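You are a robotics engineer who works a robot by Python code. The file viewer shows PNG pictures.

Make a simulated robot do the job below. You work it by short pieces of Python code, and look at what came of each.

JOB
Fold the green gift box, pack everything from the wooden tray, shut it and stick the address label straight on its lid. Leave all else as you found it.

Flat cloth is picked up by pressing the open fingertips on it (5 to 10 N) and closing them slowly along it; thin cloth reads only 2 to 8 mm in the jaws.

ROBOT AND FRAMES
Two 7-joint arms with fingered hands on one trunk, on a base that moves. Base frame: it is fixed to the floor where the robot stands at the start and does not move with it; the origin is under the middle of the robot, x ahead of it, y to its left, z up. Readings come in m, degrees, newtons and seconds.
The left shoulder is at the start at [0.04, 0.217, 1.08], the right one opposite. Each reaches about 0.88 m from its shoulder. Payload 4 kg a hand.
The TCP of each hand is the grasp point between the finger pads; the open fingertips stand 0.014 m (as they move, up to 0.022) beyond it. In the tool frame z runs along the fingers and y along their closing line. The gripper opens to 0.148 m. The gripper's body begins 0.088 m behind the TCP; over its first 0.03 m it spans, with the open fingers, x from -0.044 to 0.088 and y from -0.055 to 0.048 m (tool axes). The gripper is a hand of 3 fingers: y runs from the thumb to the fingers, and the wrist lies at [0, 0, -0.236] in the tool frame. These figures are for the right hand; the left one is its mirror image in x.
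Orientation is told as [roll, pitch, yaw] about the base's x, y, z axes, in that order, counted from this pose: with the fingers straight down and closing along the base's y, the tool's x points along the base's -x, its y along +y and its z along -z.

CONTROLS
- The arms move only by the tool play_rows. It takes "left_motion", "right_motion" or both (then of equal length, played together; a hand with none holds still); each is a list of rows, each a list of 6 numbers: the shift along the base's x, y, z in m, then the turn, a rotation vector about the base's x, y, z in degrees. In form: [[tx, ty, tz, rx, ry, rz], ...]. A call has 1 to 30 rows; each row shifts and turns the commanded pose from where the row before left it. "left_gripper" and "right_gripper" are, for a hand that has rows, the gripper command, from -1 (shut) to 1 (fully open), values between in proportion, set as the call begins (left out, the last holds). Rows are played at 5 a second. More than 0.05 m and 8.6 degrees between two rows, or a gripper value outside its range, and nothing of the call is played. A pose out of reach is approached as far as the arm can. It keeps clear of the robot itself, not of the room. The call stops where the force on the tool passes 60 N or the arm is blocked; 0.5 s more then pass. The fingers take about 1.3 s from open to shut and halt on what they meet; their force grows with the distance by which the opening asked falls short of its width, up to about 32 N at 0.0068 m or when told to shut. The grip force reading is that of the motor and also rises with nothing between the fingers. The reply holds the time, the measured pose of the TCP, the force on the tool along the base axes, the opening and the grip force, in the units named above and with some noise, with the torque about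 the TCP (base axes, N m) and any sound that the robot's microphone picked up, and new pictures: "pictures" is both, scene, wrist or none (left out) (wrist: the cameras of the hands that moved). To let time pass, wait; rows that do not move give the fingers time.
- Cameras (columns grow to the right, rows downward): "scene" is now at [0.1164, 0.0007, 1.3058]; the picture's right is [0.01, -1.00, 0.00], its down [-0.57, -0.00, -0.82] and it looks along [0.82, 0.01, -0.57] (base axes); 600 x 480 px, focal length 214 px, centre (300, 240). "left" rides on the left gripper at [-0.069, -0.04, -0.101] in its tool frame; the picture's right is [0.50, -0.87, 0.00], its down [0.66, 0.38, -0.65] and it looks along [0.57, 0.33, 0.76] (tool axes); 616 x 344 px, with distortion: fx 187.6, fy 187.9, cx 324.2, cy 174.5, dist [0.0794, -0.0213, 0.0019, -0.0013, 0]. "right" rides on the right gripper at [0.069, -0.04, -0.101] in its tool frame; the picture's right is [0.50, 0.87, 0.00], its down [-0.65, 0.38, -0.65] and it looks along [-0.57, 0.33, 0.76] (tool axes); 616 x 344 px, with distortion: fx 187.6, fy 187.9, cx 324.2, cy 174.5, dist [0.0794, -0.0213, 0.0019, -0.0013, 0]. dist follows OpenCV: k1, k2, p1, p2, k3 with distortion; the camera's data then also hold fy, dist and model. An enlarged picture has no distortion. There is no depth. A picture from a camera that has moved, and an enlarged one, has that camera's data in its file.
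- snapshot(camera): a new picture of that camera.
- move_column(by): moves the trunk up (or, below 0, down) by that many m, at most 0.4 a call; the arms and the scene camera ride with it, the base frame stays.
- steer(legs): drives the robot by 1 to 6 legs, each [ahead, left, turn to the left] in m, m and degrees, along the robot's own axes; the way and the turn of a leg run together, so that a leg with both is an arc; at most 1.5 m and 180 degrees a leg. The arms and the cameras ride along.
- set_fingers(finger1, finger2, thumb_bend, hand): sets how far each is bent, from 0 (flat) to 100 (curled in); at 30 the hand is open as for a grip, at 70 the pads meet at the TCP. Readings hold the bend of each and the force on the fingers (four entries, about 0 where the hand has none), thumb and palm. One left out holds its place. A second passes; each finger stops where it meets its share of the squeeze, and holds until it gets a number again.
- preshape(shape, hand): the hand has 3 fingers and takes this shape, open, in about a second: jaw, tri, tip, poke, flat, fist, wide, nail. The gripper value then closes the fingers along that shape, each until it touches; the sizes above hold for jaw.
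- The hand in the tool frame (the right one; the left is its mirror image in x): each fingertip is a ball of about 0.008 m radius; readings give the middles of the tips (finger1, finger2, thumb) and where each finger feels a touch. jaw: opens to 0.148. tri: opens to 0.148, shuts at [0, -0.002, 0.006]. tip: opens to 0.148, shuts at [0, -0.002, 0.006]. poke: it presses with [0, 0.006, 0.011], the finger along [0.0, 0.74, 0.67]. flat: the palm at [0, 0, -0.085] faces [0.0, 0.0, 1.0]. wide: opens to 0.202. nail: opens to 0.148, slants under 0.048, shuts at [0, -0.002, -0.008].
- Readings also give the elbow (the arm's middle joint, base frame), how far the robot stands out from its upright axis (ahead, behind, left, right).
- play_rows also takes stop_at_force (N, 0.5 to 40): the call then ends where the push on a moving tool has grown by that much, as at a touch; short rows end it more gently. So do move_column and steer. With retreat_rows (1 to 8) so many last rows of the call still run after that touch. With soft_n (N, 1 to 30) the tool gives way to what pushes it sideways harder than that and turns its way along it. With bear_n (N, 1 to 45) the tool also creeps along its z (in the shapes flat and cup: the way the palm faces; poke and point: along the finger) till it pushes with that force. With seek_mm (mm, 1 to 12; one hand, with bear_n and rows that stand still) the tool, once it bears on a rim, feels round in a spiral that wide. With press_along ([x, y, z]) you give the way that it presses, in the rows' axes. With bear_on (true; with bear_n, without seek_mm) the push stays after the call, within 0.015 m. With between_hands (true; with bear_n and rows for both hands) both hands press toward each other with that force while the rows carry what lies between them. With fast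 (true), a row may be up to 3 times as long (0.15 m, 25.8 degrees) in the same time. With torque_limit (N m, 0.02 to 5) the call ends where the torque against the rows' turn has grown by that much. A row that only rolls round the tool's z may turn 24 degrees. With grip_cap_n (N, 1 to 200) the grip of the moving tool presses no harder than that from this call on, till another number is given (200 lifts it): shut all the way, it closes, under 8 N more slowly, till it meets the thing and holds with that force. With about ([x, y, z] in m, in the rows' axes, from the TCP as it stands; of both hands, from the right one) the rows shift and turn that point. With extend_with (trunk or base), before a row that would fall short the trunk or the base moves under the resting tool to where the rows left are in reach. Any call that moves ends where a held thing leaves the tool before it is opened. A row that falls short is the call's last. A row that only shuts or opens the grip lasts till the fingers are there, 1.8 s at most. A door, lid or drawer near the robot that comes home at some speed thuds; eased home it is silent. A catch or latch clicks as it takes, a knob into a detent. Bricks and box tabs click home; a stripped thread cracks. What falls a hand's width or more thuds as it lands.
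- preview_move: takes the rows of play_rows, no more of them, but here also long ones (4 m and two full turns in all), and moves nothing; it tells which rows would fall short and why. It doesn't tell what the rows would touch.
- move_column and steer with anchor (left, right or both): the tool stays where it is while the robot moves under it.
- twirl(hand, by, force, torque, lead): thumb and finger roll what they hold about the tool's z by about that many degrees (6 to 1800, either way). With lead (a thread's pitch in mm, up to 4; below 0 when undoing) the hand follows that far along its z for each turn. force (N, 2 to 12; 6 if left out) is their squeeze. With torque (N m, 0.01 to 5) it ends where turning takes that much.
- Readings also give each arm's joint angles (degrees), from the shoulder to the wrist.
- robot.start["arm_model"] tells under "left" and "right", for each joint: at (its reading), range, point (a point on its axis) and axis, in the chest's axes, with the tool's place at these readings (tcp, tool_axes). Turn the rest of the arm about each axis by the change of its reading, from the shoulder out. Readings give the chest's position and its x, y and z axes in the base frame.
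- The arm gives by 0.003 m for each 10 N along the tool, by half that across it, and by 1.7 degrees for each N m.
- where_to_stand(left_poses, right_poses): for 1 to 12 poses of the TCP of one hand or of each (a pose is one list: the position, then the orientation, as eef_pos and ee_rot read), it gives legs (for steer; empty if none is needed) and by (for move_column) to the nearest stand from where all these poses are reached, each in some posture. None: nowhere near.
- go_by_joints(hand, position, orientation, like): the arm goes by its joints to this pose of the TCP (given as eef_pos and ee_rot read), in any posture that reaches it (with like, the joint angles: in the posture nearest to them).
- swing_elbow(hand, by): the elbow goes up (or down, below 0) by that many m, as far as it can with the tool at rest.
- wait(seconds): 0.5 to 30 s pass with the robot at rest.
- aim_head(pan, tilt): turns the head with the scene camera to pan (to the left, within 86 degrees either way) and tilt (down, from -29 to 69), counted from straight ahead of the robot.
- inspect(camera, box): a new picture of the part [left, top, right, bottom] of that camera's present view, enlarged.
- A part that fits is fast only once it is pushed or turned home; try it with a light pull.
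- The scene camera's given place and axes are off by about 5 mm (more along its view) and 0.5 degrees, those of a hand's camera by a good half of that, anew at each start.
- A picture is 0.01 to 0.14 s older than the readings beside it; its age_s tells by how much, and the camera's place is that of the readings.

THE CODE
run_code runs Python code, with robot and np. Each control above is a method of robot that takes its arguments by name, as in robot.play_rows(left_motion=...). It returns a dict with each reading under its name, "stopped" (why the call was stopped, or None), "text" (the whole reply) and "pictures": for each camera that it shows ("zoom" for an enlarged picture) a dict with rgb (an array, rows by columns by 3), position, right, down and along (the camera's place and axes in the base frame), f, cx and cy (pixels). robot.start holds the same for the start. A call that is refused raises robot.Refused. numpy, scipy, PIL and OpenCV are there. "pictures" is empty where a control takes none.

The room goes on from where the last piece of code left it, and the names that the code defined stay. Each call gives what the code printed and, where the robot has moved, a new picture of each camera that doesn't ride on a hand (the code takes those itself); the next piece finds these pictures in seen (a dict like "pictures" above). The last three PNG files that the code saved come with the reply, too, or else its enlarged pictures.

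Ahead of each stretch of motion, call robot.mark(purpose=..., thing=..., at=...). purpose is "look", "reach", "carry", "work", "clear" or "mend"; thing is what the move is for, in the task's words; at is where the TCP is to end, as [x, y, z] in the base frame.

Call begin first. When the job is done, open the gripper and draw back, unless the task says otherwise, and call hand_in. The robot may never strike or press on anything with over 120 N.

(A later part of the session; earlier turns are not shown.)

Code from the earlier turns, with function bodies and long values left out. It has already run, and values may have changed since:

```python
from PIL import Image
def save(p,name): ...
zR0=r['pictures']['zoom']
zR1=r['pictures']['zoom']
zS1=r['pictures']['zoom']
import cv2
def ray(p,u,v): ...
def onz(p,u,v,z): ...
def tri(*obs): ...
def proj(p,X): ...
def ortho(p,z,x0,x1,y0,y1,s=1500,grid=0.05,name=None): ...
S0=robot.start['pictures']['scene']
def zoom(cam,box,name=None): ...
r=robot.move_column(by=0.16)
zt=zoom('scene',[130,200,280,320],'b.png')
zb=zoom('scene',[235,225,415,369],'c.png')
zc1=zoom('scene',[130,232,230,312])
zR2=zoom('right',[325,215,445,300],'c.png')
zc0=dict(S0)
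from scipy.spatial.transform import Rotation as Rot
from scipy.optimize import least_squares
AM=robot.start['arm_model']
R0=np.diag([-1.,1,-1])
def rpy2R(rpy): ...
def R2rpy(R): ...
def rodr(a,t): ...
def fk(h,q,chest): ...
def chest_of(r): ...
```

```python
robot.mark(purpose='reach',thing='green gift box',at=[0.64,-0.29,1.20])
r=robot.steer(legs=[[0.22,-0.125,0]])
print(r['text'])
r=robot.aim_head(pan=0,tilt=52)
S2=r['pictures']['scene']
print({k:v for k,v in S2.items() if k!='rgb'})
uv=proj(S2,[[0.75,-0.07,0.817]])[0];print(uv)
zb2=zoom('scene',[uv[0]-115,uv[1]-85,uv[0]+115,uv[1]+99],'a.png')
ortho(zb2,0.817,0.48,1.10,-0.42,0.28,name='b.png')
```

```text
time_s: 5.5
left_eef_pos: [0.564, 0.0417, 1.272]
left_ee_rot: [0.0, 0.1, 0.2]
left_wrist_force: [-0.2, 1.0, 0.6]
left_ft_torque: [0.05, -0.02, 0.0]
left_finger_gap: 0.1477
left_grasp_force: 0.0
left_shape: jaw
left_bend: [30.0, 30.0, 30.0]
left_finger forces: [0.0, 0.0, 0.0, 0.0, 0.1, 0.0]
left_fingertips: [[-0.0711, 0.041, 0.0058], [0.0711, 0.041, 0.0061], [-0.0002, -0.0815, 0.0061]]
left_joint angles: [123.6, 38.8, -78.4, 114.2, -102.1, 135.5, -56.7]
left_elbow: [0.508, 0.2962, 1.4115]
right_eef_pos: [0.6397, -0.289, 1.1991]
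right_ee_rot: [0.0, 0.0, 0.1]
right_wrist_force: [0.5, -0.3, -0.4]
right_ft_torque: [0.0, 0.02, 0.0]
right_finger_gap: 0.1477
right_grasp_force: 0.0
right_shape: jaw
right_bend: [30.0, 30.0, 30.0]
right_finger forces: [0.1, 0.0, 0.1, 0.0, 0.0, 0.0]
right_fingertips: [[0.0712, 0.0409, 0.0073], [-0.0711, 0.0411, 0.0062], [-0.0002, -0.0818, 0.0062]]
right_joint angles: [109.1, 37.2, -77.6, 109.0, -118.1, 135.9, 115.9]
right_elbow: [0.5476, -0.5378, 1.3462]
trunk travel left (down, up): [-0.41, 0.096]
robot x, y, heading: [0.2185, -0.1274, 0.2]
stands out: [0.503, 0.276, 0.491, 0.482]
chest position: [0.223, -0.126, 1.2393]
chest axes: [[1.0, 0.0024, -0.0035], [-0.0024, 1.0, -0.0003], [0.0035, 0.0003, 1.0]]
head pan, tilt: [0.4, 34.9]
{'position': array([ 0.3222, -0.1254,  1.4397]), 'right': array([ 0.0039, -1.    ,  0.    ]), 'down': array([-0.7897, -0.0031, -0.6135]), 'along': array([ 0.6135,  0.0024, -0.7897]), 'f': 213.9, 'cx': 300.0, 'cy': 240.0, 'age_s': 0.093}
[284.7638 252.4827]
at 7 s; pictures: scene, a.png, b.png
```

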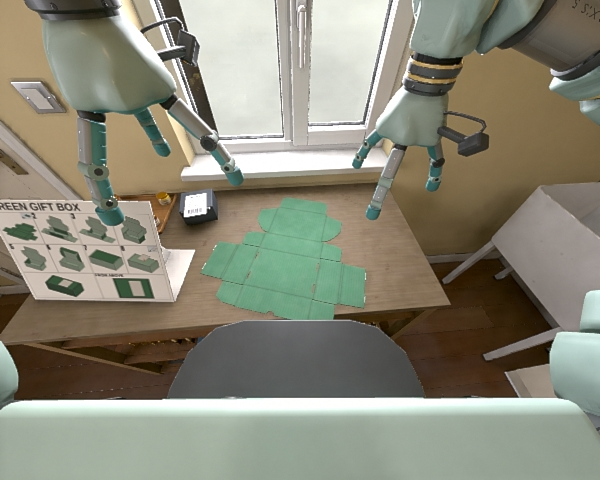

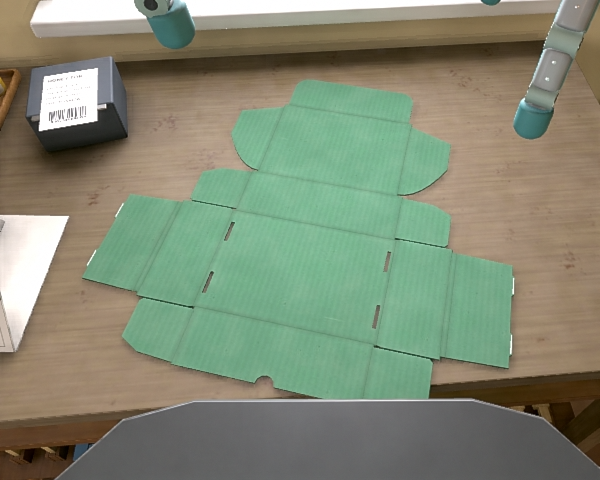

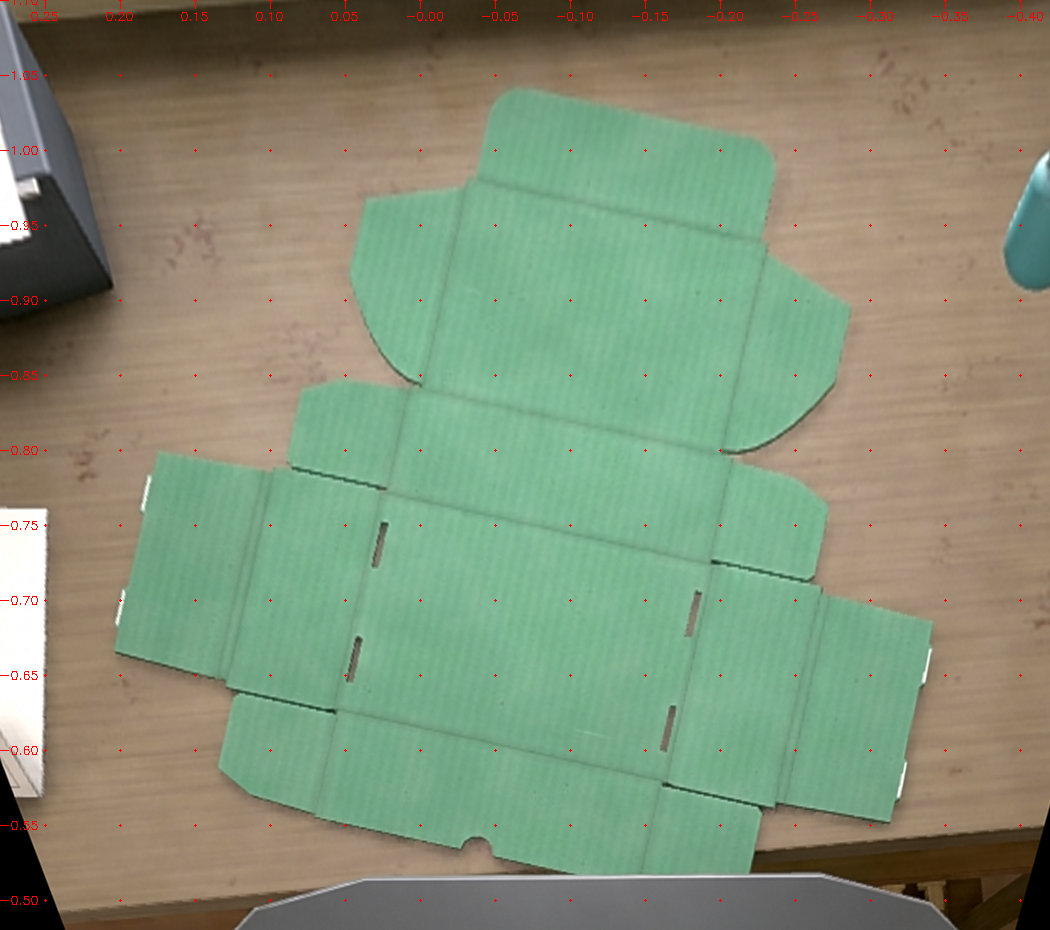

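```python
ZT=0.816
BOX=dict(c=np.array([0.6757,-0.0695]),a=-12.5)
def BR(): return Rot.from_euler('z',BOX['a'],degrees=True).as_matrix()
def W(p):
    p=np.asarray(p,float); return p@BR().T+np.array([*BOX['c'],ZT])
def Bf(P):
    return (np.asarray(P,float)-np.array([*BOX['c'],ZT]))@BR()
def tiles(cam,box,tw=100,th=80):
    out=[]
    for u in np.arange(box[0],box[2],tw-6):
        for v in np.arange(box[1],box[3],th-6):
            u0=min(u,600-tw);v0=min(v,480-th)
            out.append(zoom(cam,[u0,v0,u0+tw,v0+th]))
    return out
def bortho(ps,z,u0,u1,v0,v1,s=2000,name=None,grid=0.025):
    if isinstance(ps,dict): ps=[ps]
    H=int((u1-u0)*s);Wd=int((v1-v0)*s)
    a,b=np.mgrid[0:H,0:Wd]
    X=W(np.stack([u1-a/s,v1-b/s,np.full(a.shape,z)],-1).reshape(-1,3))
    im=np.zeros((H,Wd,3),'uint8')
    for p in ps:
        uv=proj(p,X).reshape(H,Wd,2).astype('float32');rgb=np.asarray(p['rgb']).astype('uint8')
        m=(uv[...,0]>1)&(uv[...,0]<rgb.shape[1]-2)&(uv[...,1]>1)&(uv[...,1]<rgb.shape[0]-2)
        t=cv2.remap(rgb,uv[...,0],uv[...,1],cv2.INTER_CUBIC);im[m]=t[m]
    for x in np.arange(np.ceil(u0/grid)*grid,u1,grid):
        v=int(round((u1-x)*s));cv2.putText(im,'%d'%round(x*1000),(2,v+4),0,0.4,(255,0,0),1)
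        for y in np.arange(np.ceil(v0/grid)*grid,v1,grid):
            u=int(round((v1-y)*s));cv2.circle(im,(u,v),1,(255,0,0),-1)
    for y in np.arange(np.ceil(v0/grid)*grid,v1,grid):
        u=int(round((v1-y)*s));cv2.putText(im,'%d'%round(y*1000),(u-12,12),0,0.4,(255,0,0),1)
    if name: Image.fromarray(im).save(name)
    return im
T2=tiles('scene',[195,190,375,325])
bortho(T2,0.002,-0.18,0.39,-0.30,0.30,name='a.png')
for P in [onz(S2,*uv,ZT) for uv in [(450,305),(335,313),(150,329),(5,341),(385,183)]]: print(P,Bf(P))
```

```text
[ 0.5626 -0.5725  0.816 ] [-0.0015 -0.5156  0.    ]
[ 0.5373 -0.2267  0.816 ] [-0.101  -0.1834  0.    ]
[0.4906 0.2938 0.816 ] [-0.2593  0.3146  0.    ]
[0.4581 0.6721 0.816 ] [-0.3729  0.6769  0.    ]
[ 1.1444 -0.518   0.816 ] [ 0.5546 -0.3364  0.    ]
at 7 s; pictures: a.png
```

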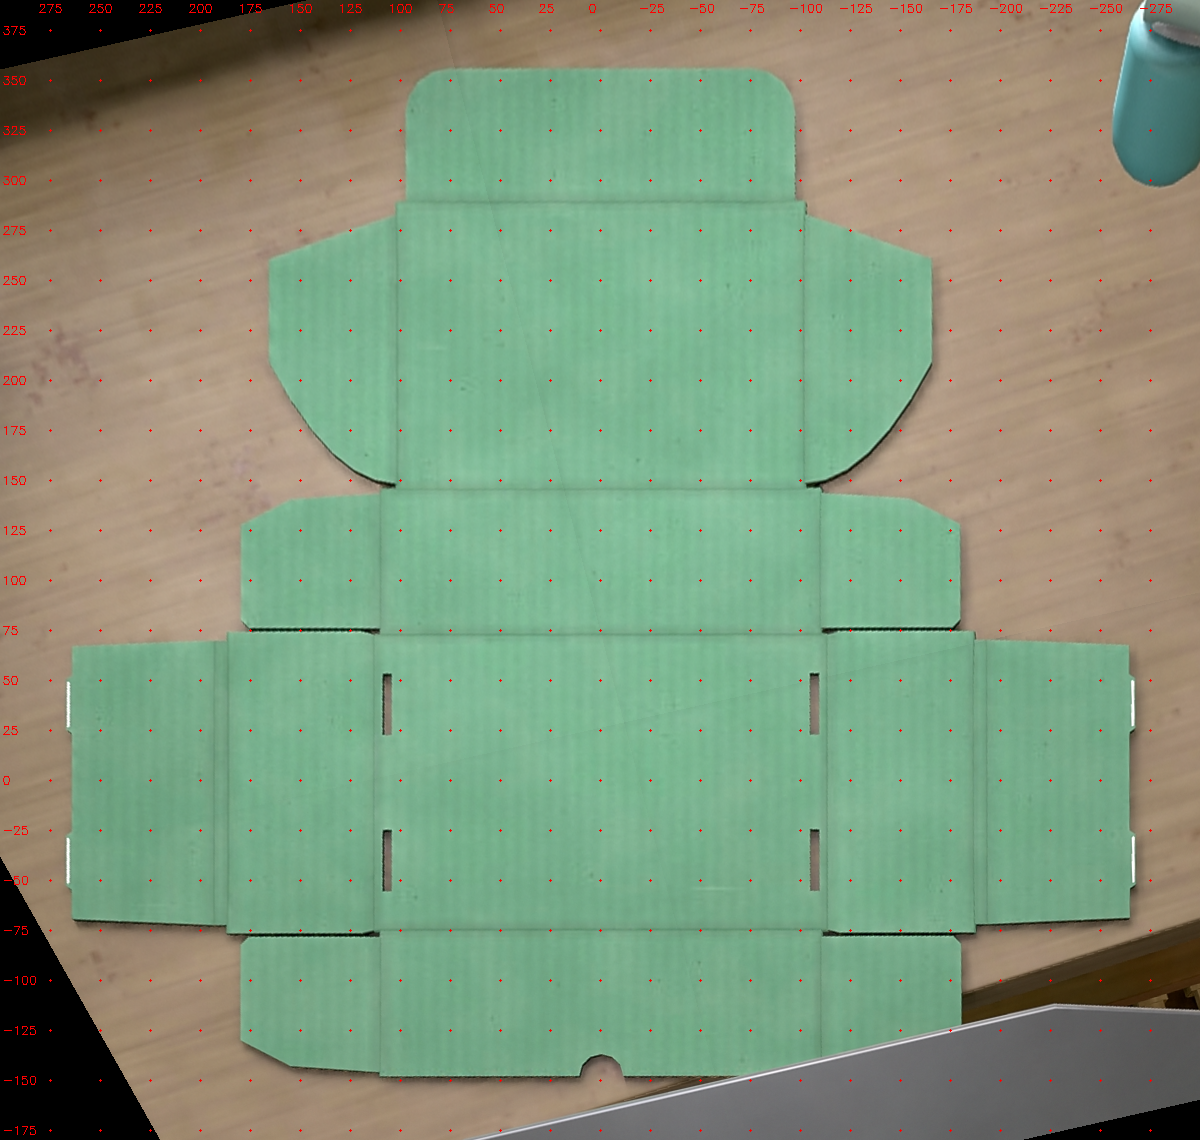

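```python
robot.mark(purpose='reach',thing='front wall of the green gift box',at=[0.50,-0.13,0.82])
r=robot.preshape(shape='poke',hand='right')
print(r['text'])
zp=zoom('scene',[340,60,500,220],'a.png')
Rp=robot.snapshot(camera='right')['pictures']['right'];save(Rp,'b.png')
Lp=robot.snapshot(camera='left')['pictures']['left'];save(Lp,'c.png')
```

```text
time_s: 8.3
left_eef_pos: [0.5644, 0.0399, 1.271]
left_ee_rot: [0.0, 0.1, 0.2]
left_wrist_force: [0.2, -0.5, -0.1]
left_ft_torque: [-0.01, 0.0, -0.01]
left_finger_gap: 0.1477
left_grasp_force: 0.0
left_shape: jaw
left_bend: [30.0, 30.0, 30.0]
left_finger forces: [0.0, 0.0, 0.0, 0.0, 0.1, 0.0]
left_fingertips: [[-0.0711, 0.041, 0.0058], [0.0711, 0.041, 0.0061], [-0.0002, -0.0815, 0.0061]]
left_joint angles: [123.6, 38.8, -78.5, 114.1, -102.1, 135.5, -56.7]
left_elbow: [0.508, 0.2962, 1.4115]
right_eef_pos: [0.6401, -0.2894, 1.2009]
right_ee_rot: [0.0, 0.0, 0.1]
right_wrist_force: [-0.4, 0.0, -0.7]
right_ft_torque: [-0.01, 0.04, -0.02]
right_finger_gap: 0.0
right_grasp_force: 0.0
right_shape: poke
right_bend: [78.0, 78.0, 92.0]
right_finger forces: [0.0, 0.1, 0.0, 0.0, 0.0, 0.1]
right_fingertips: [[0.015, 0.0082, -0.031], [-0.015, 0.0084, -0.0308], [0.0001, 0.0048, 0.0051]]
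right_joint angles: [109.1, 37.2, -77.6, 109.0, -118.1, 135.9, 115.8]
right_elbow: [0.5476, -0.5378, 1.3462]
trunk travel left (down, up): [-0.41, 0.096]
robot x, y, heading: [0.2185, -0.1274, 0.2]
stands out: [0.494, 0.276, 0.491, 0.483]
chest position: [0.2236, -0.1258, 1.2374]
chest axes: [[1.0, 0.0024, -0.0042], [-0.0024, 1.0, 0.0], [0.0042, 0.0, 1.0]]
head pan, tilt: [0.1, 51.9]
at 8 s; pictures: scene, a.png, b.png, c.png
```

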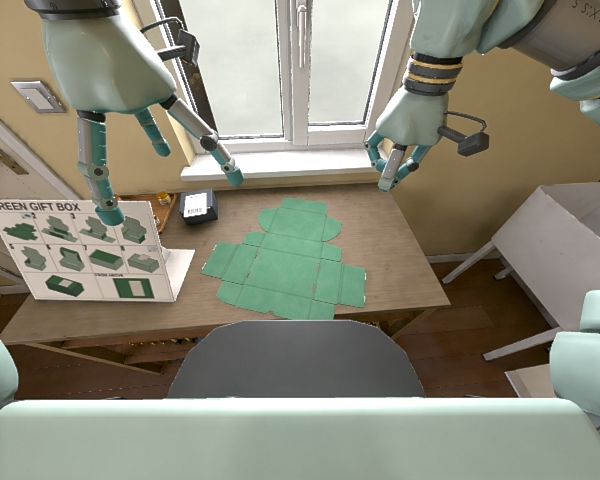

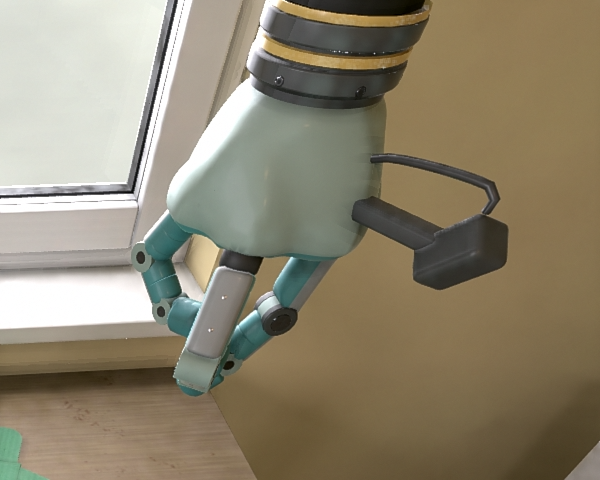

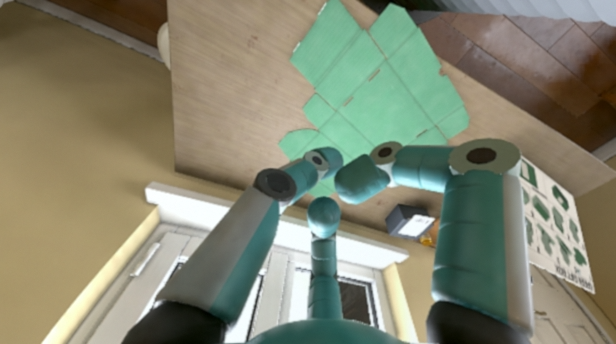

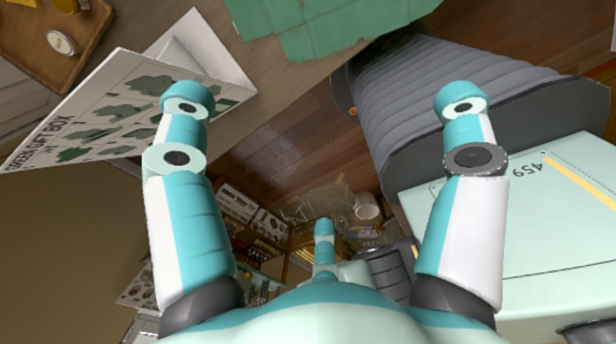

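```python
def toolcam(h):
    s=1 if h=='right' else -1
    return dict(position=np.array([0.069*s,-0.04,-0.101]),right=np.array([0.5,0.866*s,0]),down=np.array([-0.6547*s,0.378,-0.6547]),along=np.array([-0.567*s,0.3273,0.756]),f=187.6,fy=187.9,cx=324.2,cy=174.5,dist=np.array([0.0794,-0.0213,0.0019,-0.0013,0]))
tc=toolcam('right')
def onplane(p,u,v,n,d0):
    o,d=ray(p,u,v);n=np.array(n,float);return o+d*(d0-n@o)/(n@d)
for nm,uv in [('open PIP',(150,155)),('open DIP',(167,98)),('poke PIP',(275,185)),('poke DIP',(317,160))]:
    print(nm,onplane(tc,*uv,[1,0,0],0.009))
n1=np.array([0.5,-0.866,0]);e1=np.array([0.866,0.5,0])
for nm,uv in [('open PIP',(498,155)),('open DIP',(479,100)),('poke PIP',(481,155)),('poke DIP',(386,152))]:
    P=onplane(tc,*uv,n1,0.009);print('f1',nm,P@e1,P[2])
print(proj(tc,[[0,-0.0818,0.0062],[0,0.0048,0.0051],[0.015,0.008,-0.031],[-0.015,0.008,-0.031]]))
zL1=zoom('left',[0,0,200,112],'a.png')
zp=zoom('right',[230,110,420,240],'b.png')
zp=zoom('scene',[355,125,435,200],'c.png')
```

```text
open PIP [ 0.009  -0.0702 -0.0487]
open DIP [ 0.009  -0.0831 -0.0157]
poke PIP [ 0.009  -0.03   -0.0421]
poke DIP [ 0.009  -0.0103 -0.0107]
f1 open PIP 0.07019347173700655 -0.048642230336771425
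f1 open DIP 0.08203659326143159 -0.016189438054277874
f1 poke PIP 0.06687365480086828 -0.04624169700857641
f1 poke DIP 0.0398247788337773 -0.024136843794411028
[[194.5738  99.848 ]
 [330.2148 164.1875]
 [351.7871 189.0588]
 [323.4858 218.8889]]
at 8 s; pictures: a.png, b.png, c.png
```

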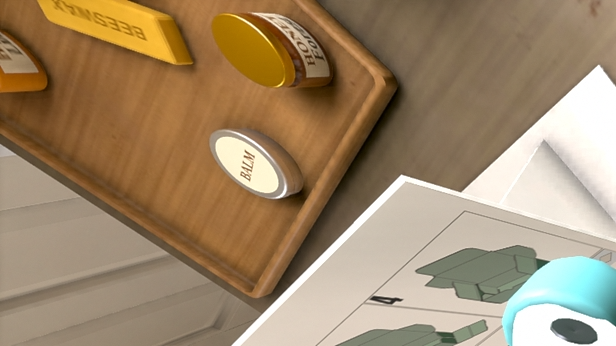

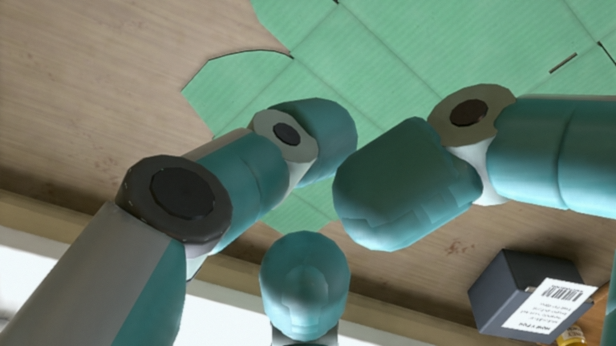

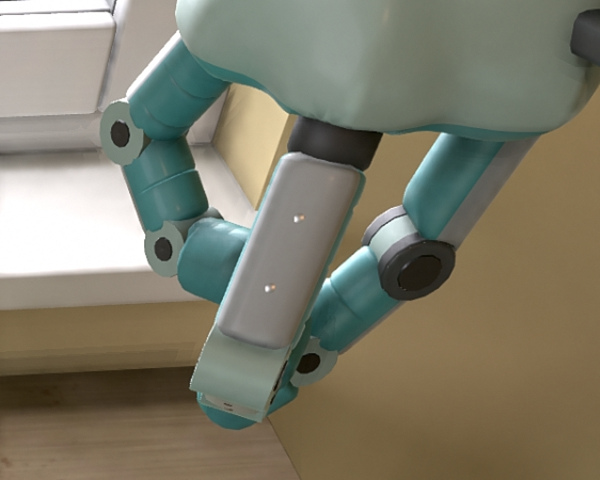

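```python
LAST={'r':r}
CMD={h:[np.array(r[h+'_eef_pos'],float),rpy2R(r[h+'_ee_rot'])] for h in('left','right')}
def resync(h):
    r=LAST['r'];CMD[h]=[np.array(r[h+'_eef_pos'],float),rpy2R(r[h+'_ee_rot'])]
def unit(v): v=np.asarray(v,float);return v/np.linalg.norm(v)
def RV(axis,deg): return Rot.from_rotvec(unit(axis)*np.radians(deg)).as_matrix()
def ori(yaw,tilt=0,az=0,box=True):
    """hand down with yaw, then fingers tilted by tilt toward azimuth az (box axes)"""
    R=RV([0,0,1],yaw)@R0
    a=np.radians(az);R=RV([np.sin(a),-np.cos(a),0],tilt)@R
    return BR()@R if box else R
def rows_for(h,wps,step=0.04,astep=8.0):
    p,R=CMD[h];rows=[]
    for w in wps:
        P,Q=np.asarray(w[0],float),w[1]
        if Q is None: Q=R
        rv=Rot.from_matrix(Q@R.T).as_rotvec(degrees=True);d=P-p
        n=max(1,int(np.ceil(np.linalg.norm(d)/step)),int(np.ceil(np.linalg.norm(rv)/astep)))
        if len(w)>2 and w[2]: n=max(w[2],int(np.ceil(np.linalg.norm(d)/0.049)),int(np.ceil(np.linalg.norm(rv)/8.5)))
        rows+=[[*(d/n),*(rv/n)]]*n;p,R=P,Q
    return [[float(x) for x in q] for q in rows],[p,R]
def show(r,hs=('left','right')):
    print('t',r['time_s'],'stopped:',r['stopped'])
    for l in r['text'].split('\n'):
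        if not(l.startswith(('left_','right_','time_s','trunk travel','robot x','stands out','chest','head pan'))): print('  >',l)
    for h in hs:
        P=np.array(r[h+'_eef_pos'])
        print(h,'box mm',(Bf(P)*1000).round(1),'W',P,'err',((P-CMD[h][0])*1000).round(1),'rot',r[h+'_ee_rot'],'F(box)',(np.array(r[h+'_wrist_force'])@BR()).round(1),'gap',r[h+'_finger_gap'],'gf',r[h+'_grasp_force'],'ff',r[h+'_finger forces'])
        print('   q',r[h+'_joint angles'],'elbow',r[h+'_elbow'])
def plan(left,right,step,astep):
    rw={};end={}
    for h,w in(('left',left),('right',right)):
        if w: rw[h],end[h]=rows_for(h,w,step,astep)
    n=max(len(v) for v in rw.values())
    for h in rw: rw[h]+=[[0.]*6]*(n-len(rw[h]))
    return rw,end,n
def move(left=None,right=None,step=0.04,astep=8.0,quiet=False,**kw):
    rw,end,n=plan(left,right,step,astep)
    k=int(np.ceil(n/30));sz=int(np.ceil(n/k))
    for i in range(0,n,sz):
        r=robot.play_rows(**{h+'_motion':rw[h][i:i+sz] for h in rw},**kw);LAST['r']=r
        if r['stopped']: break
    for h in rw:
        if r['stopped'] or 'bear_n' in kw or 'soft_n' in kw: resync(h)
        else: CMD[h]=end[h]
    if not quiet: show(r,list(rw))
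    return r
def prev(left=None,right=None):
    rw,end,n=plan(left,right,0.14,30)
    print(robot.preview_move(**{h+'_motion':rw[h] for h in rw})['text'])
def ik(h,P,R,q0=None,chest=None):
    chest=chest or chest_of(LAST['r']);q0=np.array(LAST['r'][h+'_joint angles'] if q0 is None else q0,float)
    lo,hi=np.array(AM[h]['range']).T
    def f(q):
        p,Rq,_=fk(h,q,chest)
        return np.r_[(p+Rq[:,2]*0-P)*100,Rot.from_matrix(Rq@R.T).as_rotvec()*20,(q-q0)*0.002]
    s=least_squares(f,np.clip(q0,lo+1e-3,hi-1e-3),bounds=(lo,hi))
    p,Rq,pts=fk(h,s.x,chest)
    return s.x,np.linalg.norm(p-P),pts
RL=ori(0,35,-45);PL=W([-0.035,0.03,0.03])
RR=ori(0,8,90);PR=W([0.225,-0.15,0.03])
for h,P,R in(('left',PL,RL),('right',PR,RR),('right',W([-0.15,-0.1,0]),ori(-90))):
    q,e,pts=ik(h,P,R);print(h,q.round(0),round(e,4),'elbow',pts[3],'wrist',pts[5])
prev(left=[(PL,RL)],right=[(PR,RR)])
```

```text
left [  51.   47.  -81.  122. -151.   62.  -42.] 0.0 elbow [0.4718 0.3386 1.0726] wrist [0.5754 0.0813 1.039 ]
right [  72.   15.  -80.   45. -127.   90.  104.] 0.0 elbow [ 0.6038 -0.4065  1.1302] wrist [ 0.8557 -0.2967  1.0794]
right [  24.   19.  -39.  104. -164.  134.  172.] 0.0561 elbow [ 0.4258 -0.4448  0.9282] wrist [ 0.6305 -0.2681  0.9985]
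every row is in reach
left fingertips at the last pose, as now bent (base frame): [[0.724, -0.007, 0.855], [0.595, 0.008, 0.797], [0.625, -0.106, 0.876]]
right fingertips at the last pose, as now bent (base frame): [[0.848, -0.257, 0.878], [0.878, -0.264, 0.878], [0.863, -0.259, 0.842]]
at 8 s; pictures: scene
```

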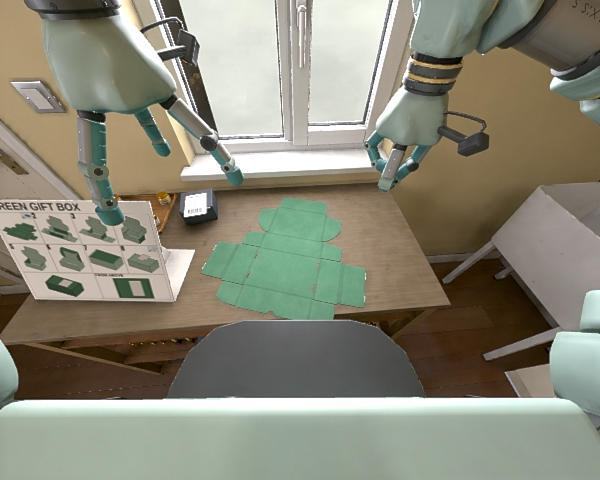

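```python
def gv(g): return float(np.clip(-1+2*g/0.148,-1,1))
robot.mark(purpose='reach',thing='lid edge and base of the green gift box',at=PR.round(3).tolist())
LAST['r']=robot.preshape(shape='nail',hand='right')
PR=W([0.225,-0.15,0.035])
r=move(left=[(W([-0.035,0.03,0.035]),RL,14)],right=[(PR,RR,14)],left_gripper=-1,right_gripper=gv(0.042))
print(r['left_fingertips'],r['right_fingertips'],r['right_bend'])
Rp=robot.snapshot(camera='right')['pictures']['right'];save(Rp,'a.png')
zr=zoom('right',[230,110,420,240],'b.png')
def zat(P,w=100,name=None,cam='scene'):
    p=robot.snapshot(camera=cam)['pictures'][cam];uv=proj(p,P)[0];Hh,Ww=p['rgb'].shape[:2];h=w*Hh/Ww
    u0=np.clip(uv[0]-w/2,0,Ww-w);v0=np.clip(uv[1]-h/2,0,Hh-h)
    return zoom(cam,[u0,v0,u0+w,v0+h],name)
zs=zat(PR,70,'c.png')
```

```text
t 13.7 stopped: None
  > left joints allow a turn about the tool's z of: [180.0, -250.0]
  > right joints allow a turn about the tool's z of: [80.0, -280.0]
left box mm [-36.5  31.   36.2] W [ 0.6468 -0.0313  0.8522] err [-1.2  1.3  1.2] rot [-26.3, -24.1, -6.9] F(box) [ 0.8 -0.9  0.1] gap 0.0284 gf 0.1 ff [0.0, 0.0, 0.1, 0.0, 0.0, 0.0]
   q [53.9, 47.9, -84.4, 123.8, -152.0, 61.6, -38.5] elbow [0.4759, 0.3425, 1.0842]
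right box mm [ 224.  -148.5   35.8] W [ 0.8622 -0.263   0.8518] err [-0.7  1.6  0.8] rot [8.0, 0.1, -12.3] F(box) [ 0.3 -0.6 -0.2] gap 0.04 gf 0.1 ff [0.1, 0.0, 0.0, 0.0, 0.0, 0.0]
   q [71.6, 16.1, -78.4, 48.2, -128.9, 92.2, 105.5] elbow [0.6002, -0.4155, 1.1331]
[[-0.019, 0.0115, 0.0065], [0.0173, 0.01, 0.0061], [0.0006, -0.0251, 0.0065]] [[0.0254, 0.0143, -0.0081], [-0.0247, 0.0148, -0.0083], [-0.0002, -0.029, -0.0077]] [63.0, 63.0, 52.0]
at 14 s; pictures: scene, a.png, b.png, c.png
```

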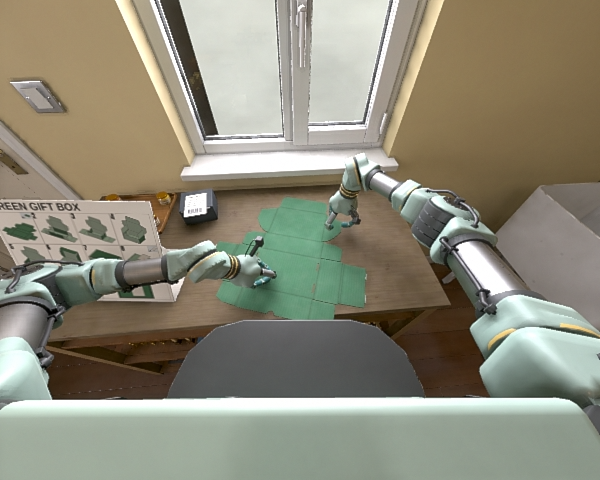

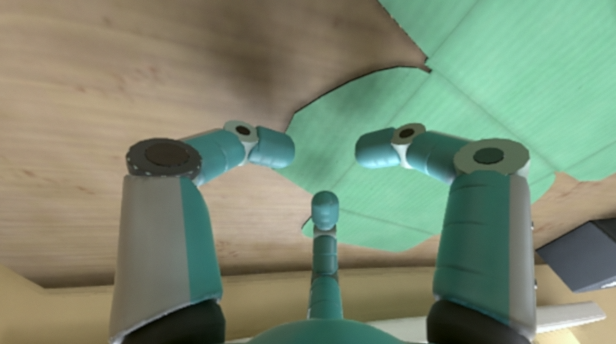

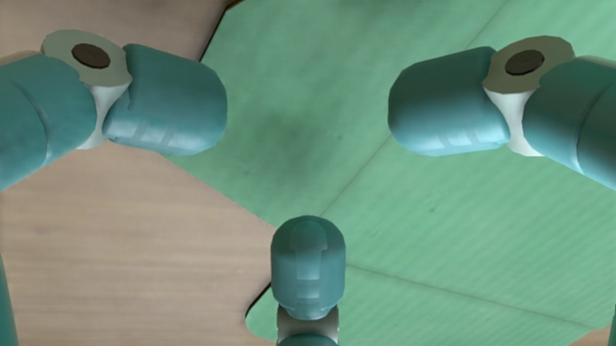

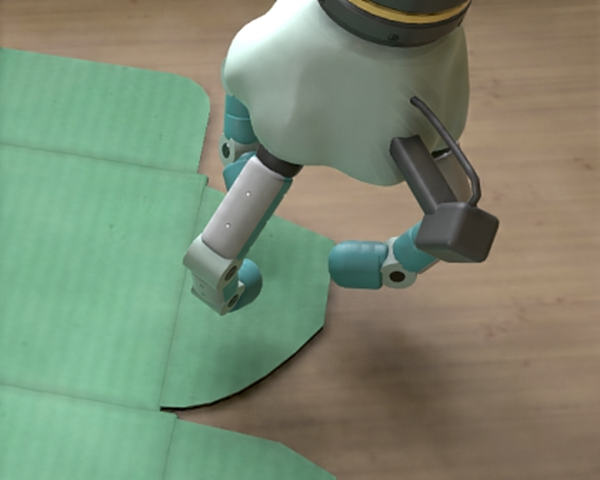

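```python
def tips(h,r=None):
    r=r or LAST['r'];R=rpy2R(r[h+'_ee_rot']);return np.array(r[h+'_eef_pos'])+np.array(r[h+'_fingertips'])@R.T
print('DIP',onplane(tc,242,130,[1,0,0],0.009),'PIP',onplane(tc,165,154,[1,0,0],0.009))
print('flap corner',Bf(onz(Rp,289,118,ZT+0.002)),'root',Bf(onz(Rp,428,69,ZT+0.002)))
robot.mark(purpose='work',thing='hold down the base of the green gift box',at=W([-0.035,0.03,0.014]).round(3).tolist())
r=move(left=[(W([-0.035,0.03,0.005]),RL,6)],stop_at_force=4)
print(r['left_fingertips']);print(Bf(tips('left'))*1000);print(Bf(tips('right'))*1000)
```

```text
DIP [ 0.009  -0.0527 -0.0144] PIP [ 0.009  -0.0676 -0.0462]
flap corner [ 0.2186 -0.1761  0.002 ] root [ 0.1474 -0.1087  0.002 ]
t 15.9 stopped: stopped in row 5 (left hand): the force on the tool changed by as much as was asked; the commanded pose now lies on the row's line, as far along as the tool got
  > left joints allow a turn about the tool's z of: [170.0, -250.0]
  > stopped in row 5 (left hand): the force on the tool changed by as much as was asked; the commanded pose now lies on the row's line, as far along as the tool got
left box mm [-37.1  30.2  24. ] W [ 0.646 -0.032  0.84 ] err [0. 0. 0.] rot [-26.3, -23.9, -6.9] F(box) [-0.2  0.6  0.1] gap 0.0 gf 32.4 ff [0.1, 0.0, 0.0, 0.0, 0.0, 0.1]
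   q [52.5, 47.4, -84.5, 122.1, -152.5, 60.2, -38.8] elbow [0.4754, 0.3403, 1.0782]
[[-0.0046, 0.0028, 0.0064], [0.005, 0.0029, 0.0062], [-0.0003, -0.0057, 0.0047]]
[[-30.0816  30.5452  19.4839]
 [-38.8884  29.8608  15.7179]
 [-35.457   23.1183  22.5783]]
[[ 198.8977 -134.3986   44.1999]
 [ 248.9964 -133.7564   44.2927]
 [ 224.6245 -177.132    37.6883]]
at 16 s; pictures: scene
```

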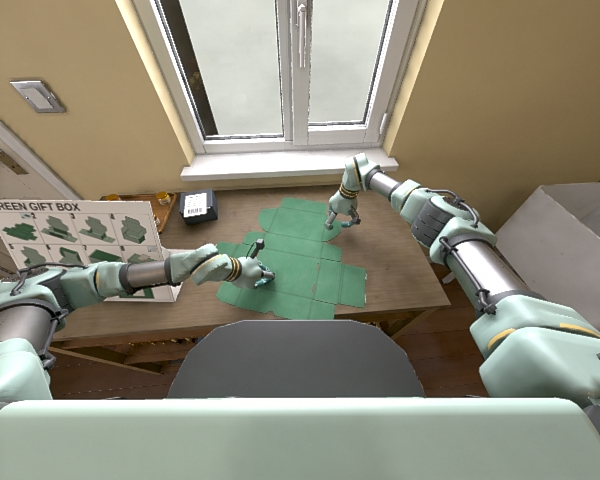

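```python
def bear(h,n=8,along=(0,0,-1),rows=3,**kw):
    r=robot.play_rows(**{h+'_motion':[[0]*6]*rows},bear_n=n,press_along=[float(a) for a in along],bear_on=True,**kw);LAST['r']=r;resync(h);show(r,[h]);return r
r=bear('left',8)
print(Bf(tips('left'))*1000)
zl=zat(CMD['left'][0],60,'a.png')
print(proj(zl,tips('left')))
print(proj(zs,tips('right')))
Lp=robot.snapshot(camera='left')['pictures']['left'];save(Lp,'b.png')
```

```text
t 16.9 stopped: None
  > left joints allow a turn about the tool's z of: [170.0, -250.0]
left box mm [-36.7  31.3  22.5] W [ 0.6466 -0.031   0.8385] err [0. 0. 0.] rot [-26.2, -24.4, -6.9] F(box) [-1.7  0.1 10. ] gap 0.0 gf 31.3 ff [0.0, 0.1, 0.1, 0.0, 0.1, 0.0]
   q [52.2, 47.4, -84.4, 121.7, -152.6, 59.7, -38.9] elbow [0.4729, 0.3376, 1.0734]
[[-29.4915  30.8681  19.5105]
 [-38.077   29.8045  15.0948]
 [-35.0705  24.2291  21.0753]]
[[315.0901 230.3218]
 [311.6416 261.154 ]
 [329.3971 247.2964]]
[[262.5321 265.6055]
 [275.5523 181.8014]
 [367.2447 248.4304]]
at 17 s; pictures: scene, a.png, b.png
```

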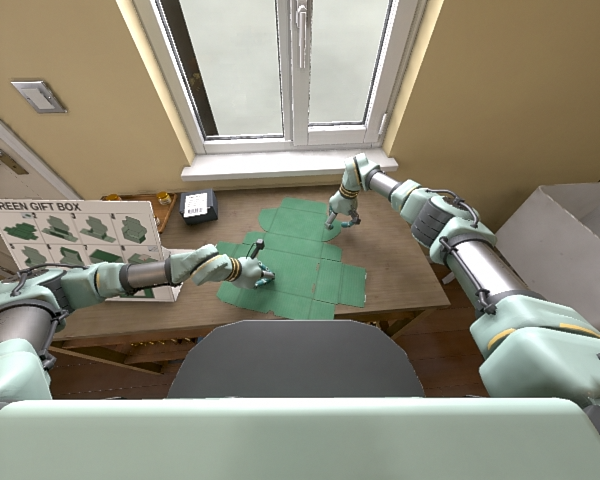

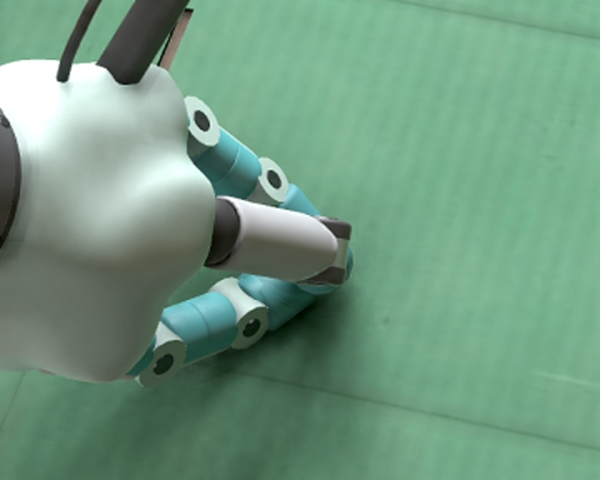

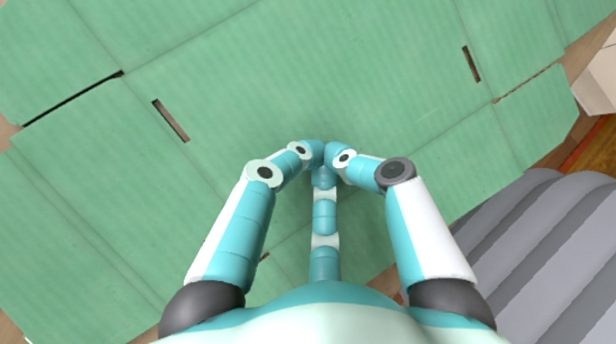

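```python
def mir(P): return [(u,-v) for u,v in P]
earF=[(-77,110.5),(-77,176),(-81,180),(-130,180),(-143,154),(-146,110.5)]
earB=[(76.5,110.5),(76.5,176),(80.5,180),(128.5,180),(141,154),(144,110.5)]
flap=[(148.5,102),(150,113),(157,127),(170,141),(188,154.5),(210,166),(261.5,166),(283,102)]
PAN={'base':(None,None,None,[(-74,-113.5),(74,-113.5),(74,113.5),(-74,113.5)]),
'F':('base',(-74,0),(0,1,0),[(-74,-110.5),(-147,-110.5),(-147,110.5),(-74,110.5)]),
'B':('base',(74,0),(0,-1,0),[(74,-110.5),(146.5,-110.5),(146.5,110.5),(74,110.5)]),
'lid':('B',(146.5,0),(0,-1,0),[(146.5,-102),(290,-102),(290,102),(146.5,102)]),
'tuck':('lid',(290,0),(0,-1,0),[(290,-97.5),(336,-97.5),(350,-91),(356.5,-77),(356.5,77),(350,91),(336,97.5),(290,97.5)])}
for s,n in((1,'L'),(-1,'R')):
    m=(lambda P:P) if s==1 else mir
    PAN['eF'+n]=('F',(0,110.5*s),(s,0,0),m(earF));PAN['eB'+n]=('B',(0,110.5*s),(s,0,0),m(earB))
    PAN['fl'+n]=('lid',(0,102*s),(s,0,0),m(flap))
    PAN[n]=('base',(0,113.5*s),(s,0,0),m([(-75,113.5),(-75,186.5),(75,186.5),(75,113.5)]))
    PAN[n+'s']=(n,(0,186.5*s),(s,0,0),m([(-71.5,186.5),(-71.5,193),(71.5,193),(71.5,186.5)]))
    PAN[n+'i']=(n+'s',(0,193*s),(s,0,0),m([(-71.5,193),(-68.5,264),(68.5,264),(71.5,193)]))
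ANG={k:0. for k in PAN}
TH=0.002
def panT(k,A):
    par,hp,ax,_=PAN[k]
    if par is None: return np.eye(3),np.zeros(3)
    R,t=panT(par,A);Ri=rodr(np.array(ax,float),np.radians(A[k]));p=np.array([hp[0]/1e3,hp[1]/1e3,TH])
    return R@Ri,R@(p-Ri@p)+t
def ppt(k,uv,A=None,n=0.0):
    R,t=panT(k,{**ANG,**(A or {})});uv=np.atleast_2d(np.array(uv,float))
    return np.c_[uv/1e3,np.full(len(uv),TH+n/1e3)]@R.T+t
def overlay(p,A=None,name=None,keys=None,sc=1,extra=None):
    im=np.ascontiguousarray(np.asarray(p['rgb']).astype('uint8'))
    if sc!=1: im=cv2.resize(im,None,fx=sc,fy=sc,interpolation=cv2.INTER_CUBIC)
    for k in keys or PAN:
        Q=ppt(k,PAN[k][3],A);Q=np.r_[Q,Q[:1]]
        for a,b in zip(Q[:-1],Q[1:]):
            X=W(a+(b-a)*np.linspace(0,1,14)[:,None]);d=X-p['position'];dz=d@p['along']
            ok=dz>0.4*np.linalg.norm(d,axis=1)
            uv=(proj(p,X)+0.5)*sc-0.5
            for i in range(13):
                if ok[i] and ok[i+1]: cv2.line(im,tuple(int(x) for x in(uv[i]*16).round()),tuple(int(x) for x in(uv[i+1]*16).round()),(255,0,0),1,cv2.LINE_AA,4)
    if extra is not None:
        for uv in (proj(p,extra)+0.5)*sc-0.5: cv2.circle(im,(int(round(uv[0])),int(round(uv[1]))),3,(255,255,0),1)
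    if name: Image.fromarray(im).save(name)
    return im
cl1=zoom('left',[0,0,260,146]);cl2=zoom('left',[400,0,616,121]);cr1=zoom('right',[260,0,500,134])
def big(p,name,sc=2): Image.fromarray(cv2.resize(np.asarray(p['rgb']).astype('uint8'),None,fx=sc,fy=sc,interpolation=cv2.INTER_CUBIC)).save(name)
overlay(cl1,name='a.png',sc=2);overlay(cl2,name='b.png',sc=2);overlay(cr1,name='c.png',sc=2)
```

```text
at 17 s; pictures: a.png, b.png, c.png
```

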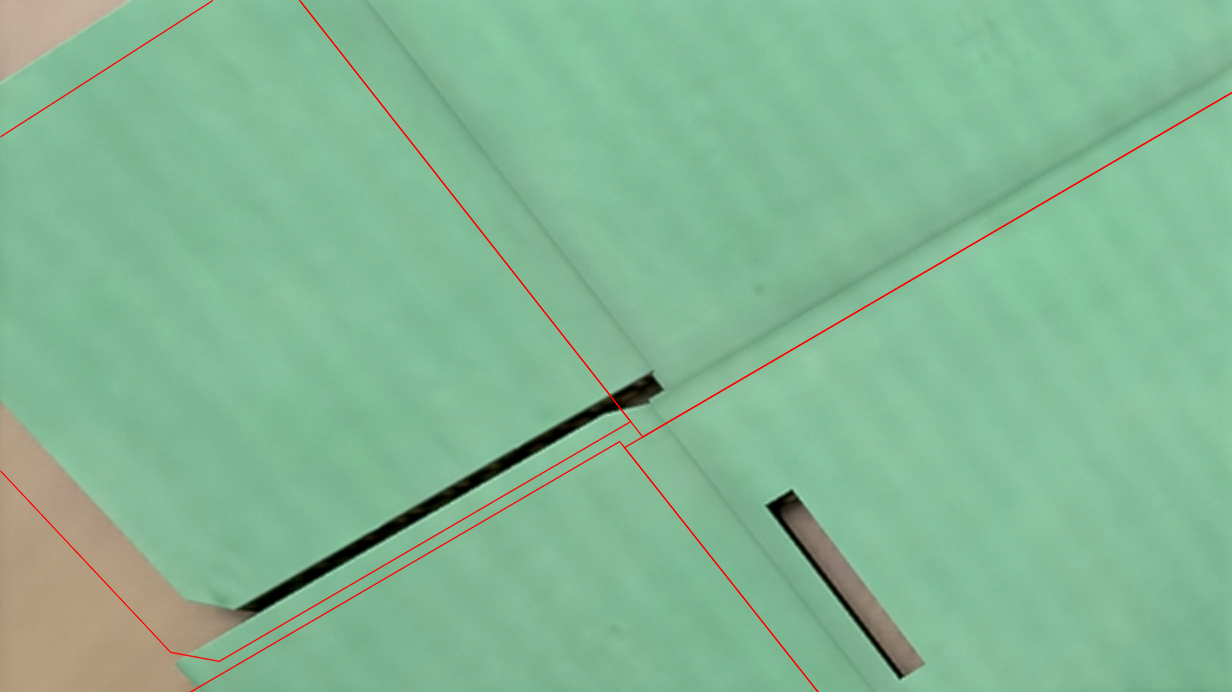

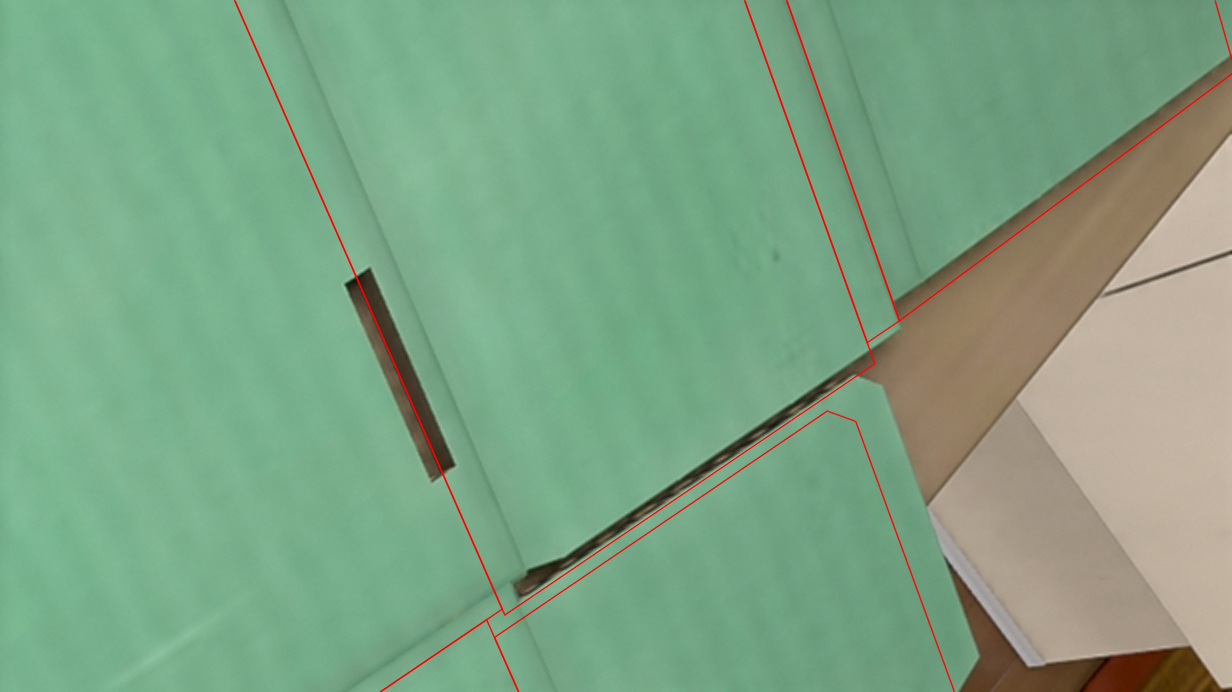

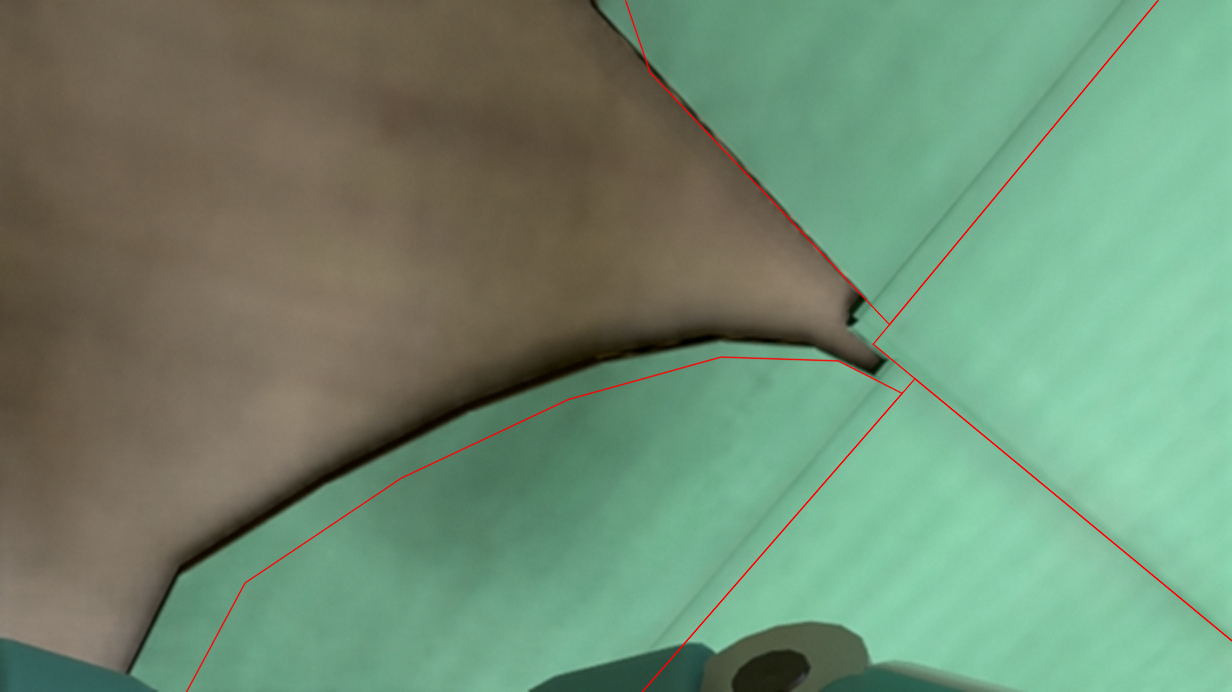

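```python
CAL={k:np.zeros(6) for k in('scene','left','right')}
def cal(p,k,x=None):
    x=CAL[k] if x is None else x
    p0=p.get('raw',p)
    A=np.array([p0['right'],p0['down'],p0['along']]).T
    U,_,Vt=np.linalg.svd(A);A=U@Vt
    A2=A@Rot.from_rotvec(x[3:]).as_matrix()
    q=dict(p0);q.update(position=np.array(p0['position'])+A@x[:3],right=A2[:,0],down=A2[:,1],along=A2[:,2],raw=p0);return q
h2=lambda u,v:((u+.5)/2-.5,(v+.5)/2-.5)
obs=[('left',cl1,(74,110.5),h2(664,389)),('left',cl1,(80.5,180),h2(186,600)),('left',cl1,(54.2,104.5),h2(793,490)),('left',cl1,(23.7,104.5),h2(925,664)),('left',cl1,(75,186.5),h2(176,662)),
('left',cl2,(-23.7,-104.5),h2(345,285)),('left',cl2,(-23.7,-109),h2(371,268)),('left',cl2,(-54.2,-109),h2(456,466)),('left',cl2,(-74,-110.5),h2(514,581)),('left',cl2,(-75,-186.5),h2(900,329)),('left',cl2,(-80.5,-180),h2(883,386)),('left',cl2,(-129,-180),h2(978,658)),
('right',cr1,(146.5,-102),h2(888,361)),('right',cr1,(146.5,-110.5),h2(849,326)),('right',cr1,(210,-166),h2(181,574))]
obs=[(*o,0.0007) for o in obs]
for uv in [(-74,110),(74,110),(74,-110),(-74,-110),(290,100),(290,-100),(0,264),(0,-264)]:
    obs.append(('scene',zb2,uv,proj(zb2,W([uv[0]/1e3-0.0006,uv[1]/1e3,0.002]))[0],0.0007))
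for p,L in((zS1,[(392,307),(394,256),(179,274),(198,228)]),(zb,[(372,274),(376,219),(182,239),(199,190)])):
    for uv,px in zip([(-39,-106.7),(39,-106.7),(-39,106.7),(39,106.7)],L): obs.append(('scene',p,uv,px,0.0025))
for uv,px in zip([(-39,-106.7),(39,-106.7),(-39,106.7),(-74,-110.5)],[(274,133),(238,171),(403,216),(290,111)]): obs.append(('right',zR1,uv,px,0.003))
def T(pos,rpy,t): return np.array(pos)+rpy2R(rpy)@np.array(t)
tobs=[(zs,tips('right')[2],(352,264)),
(zt,T([0.3456,0.1652,1.2699],[0,0,.2],[0,-0.0815,0.0061]),(444,257)),(zt,T([0.3456,0.1652,1.2699],[0,0,.2],[-0.0711,0.041,0.0058]),(186,143)),
(zb,T([0.4221,-0.1644,1.1992],[-.1,.2,0],[0.0712,0.0409,0.0073]),(463,237)),(zb,T([0.4221,-0.1644,1.1992],[-.1,.2,0],[-0.0711,0.041,0.0062]),(400,62)),
(zb2,T([0.640,-0.289,1.20],[0,0,.1],[0.0712,0.0409,0.0073]),(531,121)),(zb2,T([0.564,0.041,1.2715],[0,.1,.2],[0,-0.0815,0.0061]),(175,29))]
def resid(x):
    cs={'scene':x[0:6],'left':x[6:12],'right':x[12:18]};c=x[18:21];a=x[21];s=x[22];out=[]
    Rz=RV([0,0,1],a)
    def e(p,X,px,sig):
        o,d=ray(p,*px);D=X-o;v=(D-d*(D@d))/sig;out.extend(v)
    for k,p,uv,px,sig in obs: e(cal(p,k,cs[k]),c+Rz@np.array([uv[0],uv[1],0])*s/1e3,px,sig)
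    for p,X,px in tobs: e(cal(p,'scene',cs['scene']),X,px,0.0015)
    out.extend(x[0:6]/[.004,.004,.006,.007,.007,.007])
    for i in(6,12): out.extend(x[i:i+6]/[.002,.002,.003,.004,.004,.004])
    out.append((c[2]-0.822)/0.002)
    return np.array(out)
x0=np.r_[np.zeros(18),0.68,-0.075,0.82,-12.5,1]
s=least_squares(resid,x0);x=s.x
print(x[0:6],x[6:12],x[12:18],x[18:],s.cost,np.abs(s.fun).max())
J=s.jac;print('sd',np.sqrt(np.diag(np.linalg.inv(J.T@J)))[18:])
print(s.fun[len(obs)*3:len(obs)*3+21].round(1))
```

```text
[ 0.0029 -0.     -0.0028  0.0042  0.005   0.0013] [-0.0001  0.0014 -0.0032 -0.0004  0.0021 -0.0002] [ 0.0008  0.0004  0.0029  0.0009  0.0009 -0.0003] [  0.6764  -0.0758   0.8217 -12.6912   1.0011] 12.5041563723489 1.722506145699428
sd [0.001  0.0009 0.0012 0.141  0.0028]
[ 1.7  0.8  1.3 -0.   0.9  0.3  0.2 -0.7 -0.5  0.4 -0.3  0.5 -0.7 -1.
 -0.5 -1.  -0.4 -0.9 -0.5  1.3 -0. ]
at 17 s; pictures: none, as the robot has not moved
```

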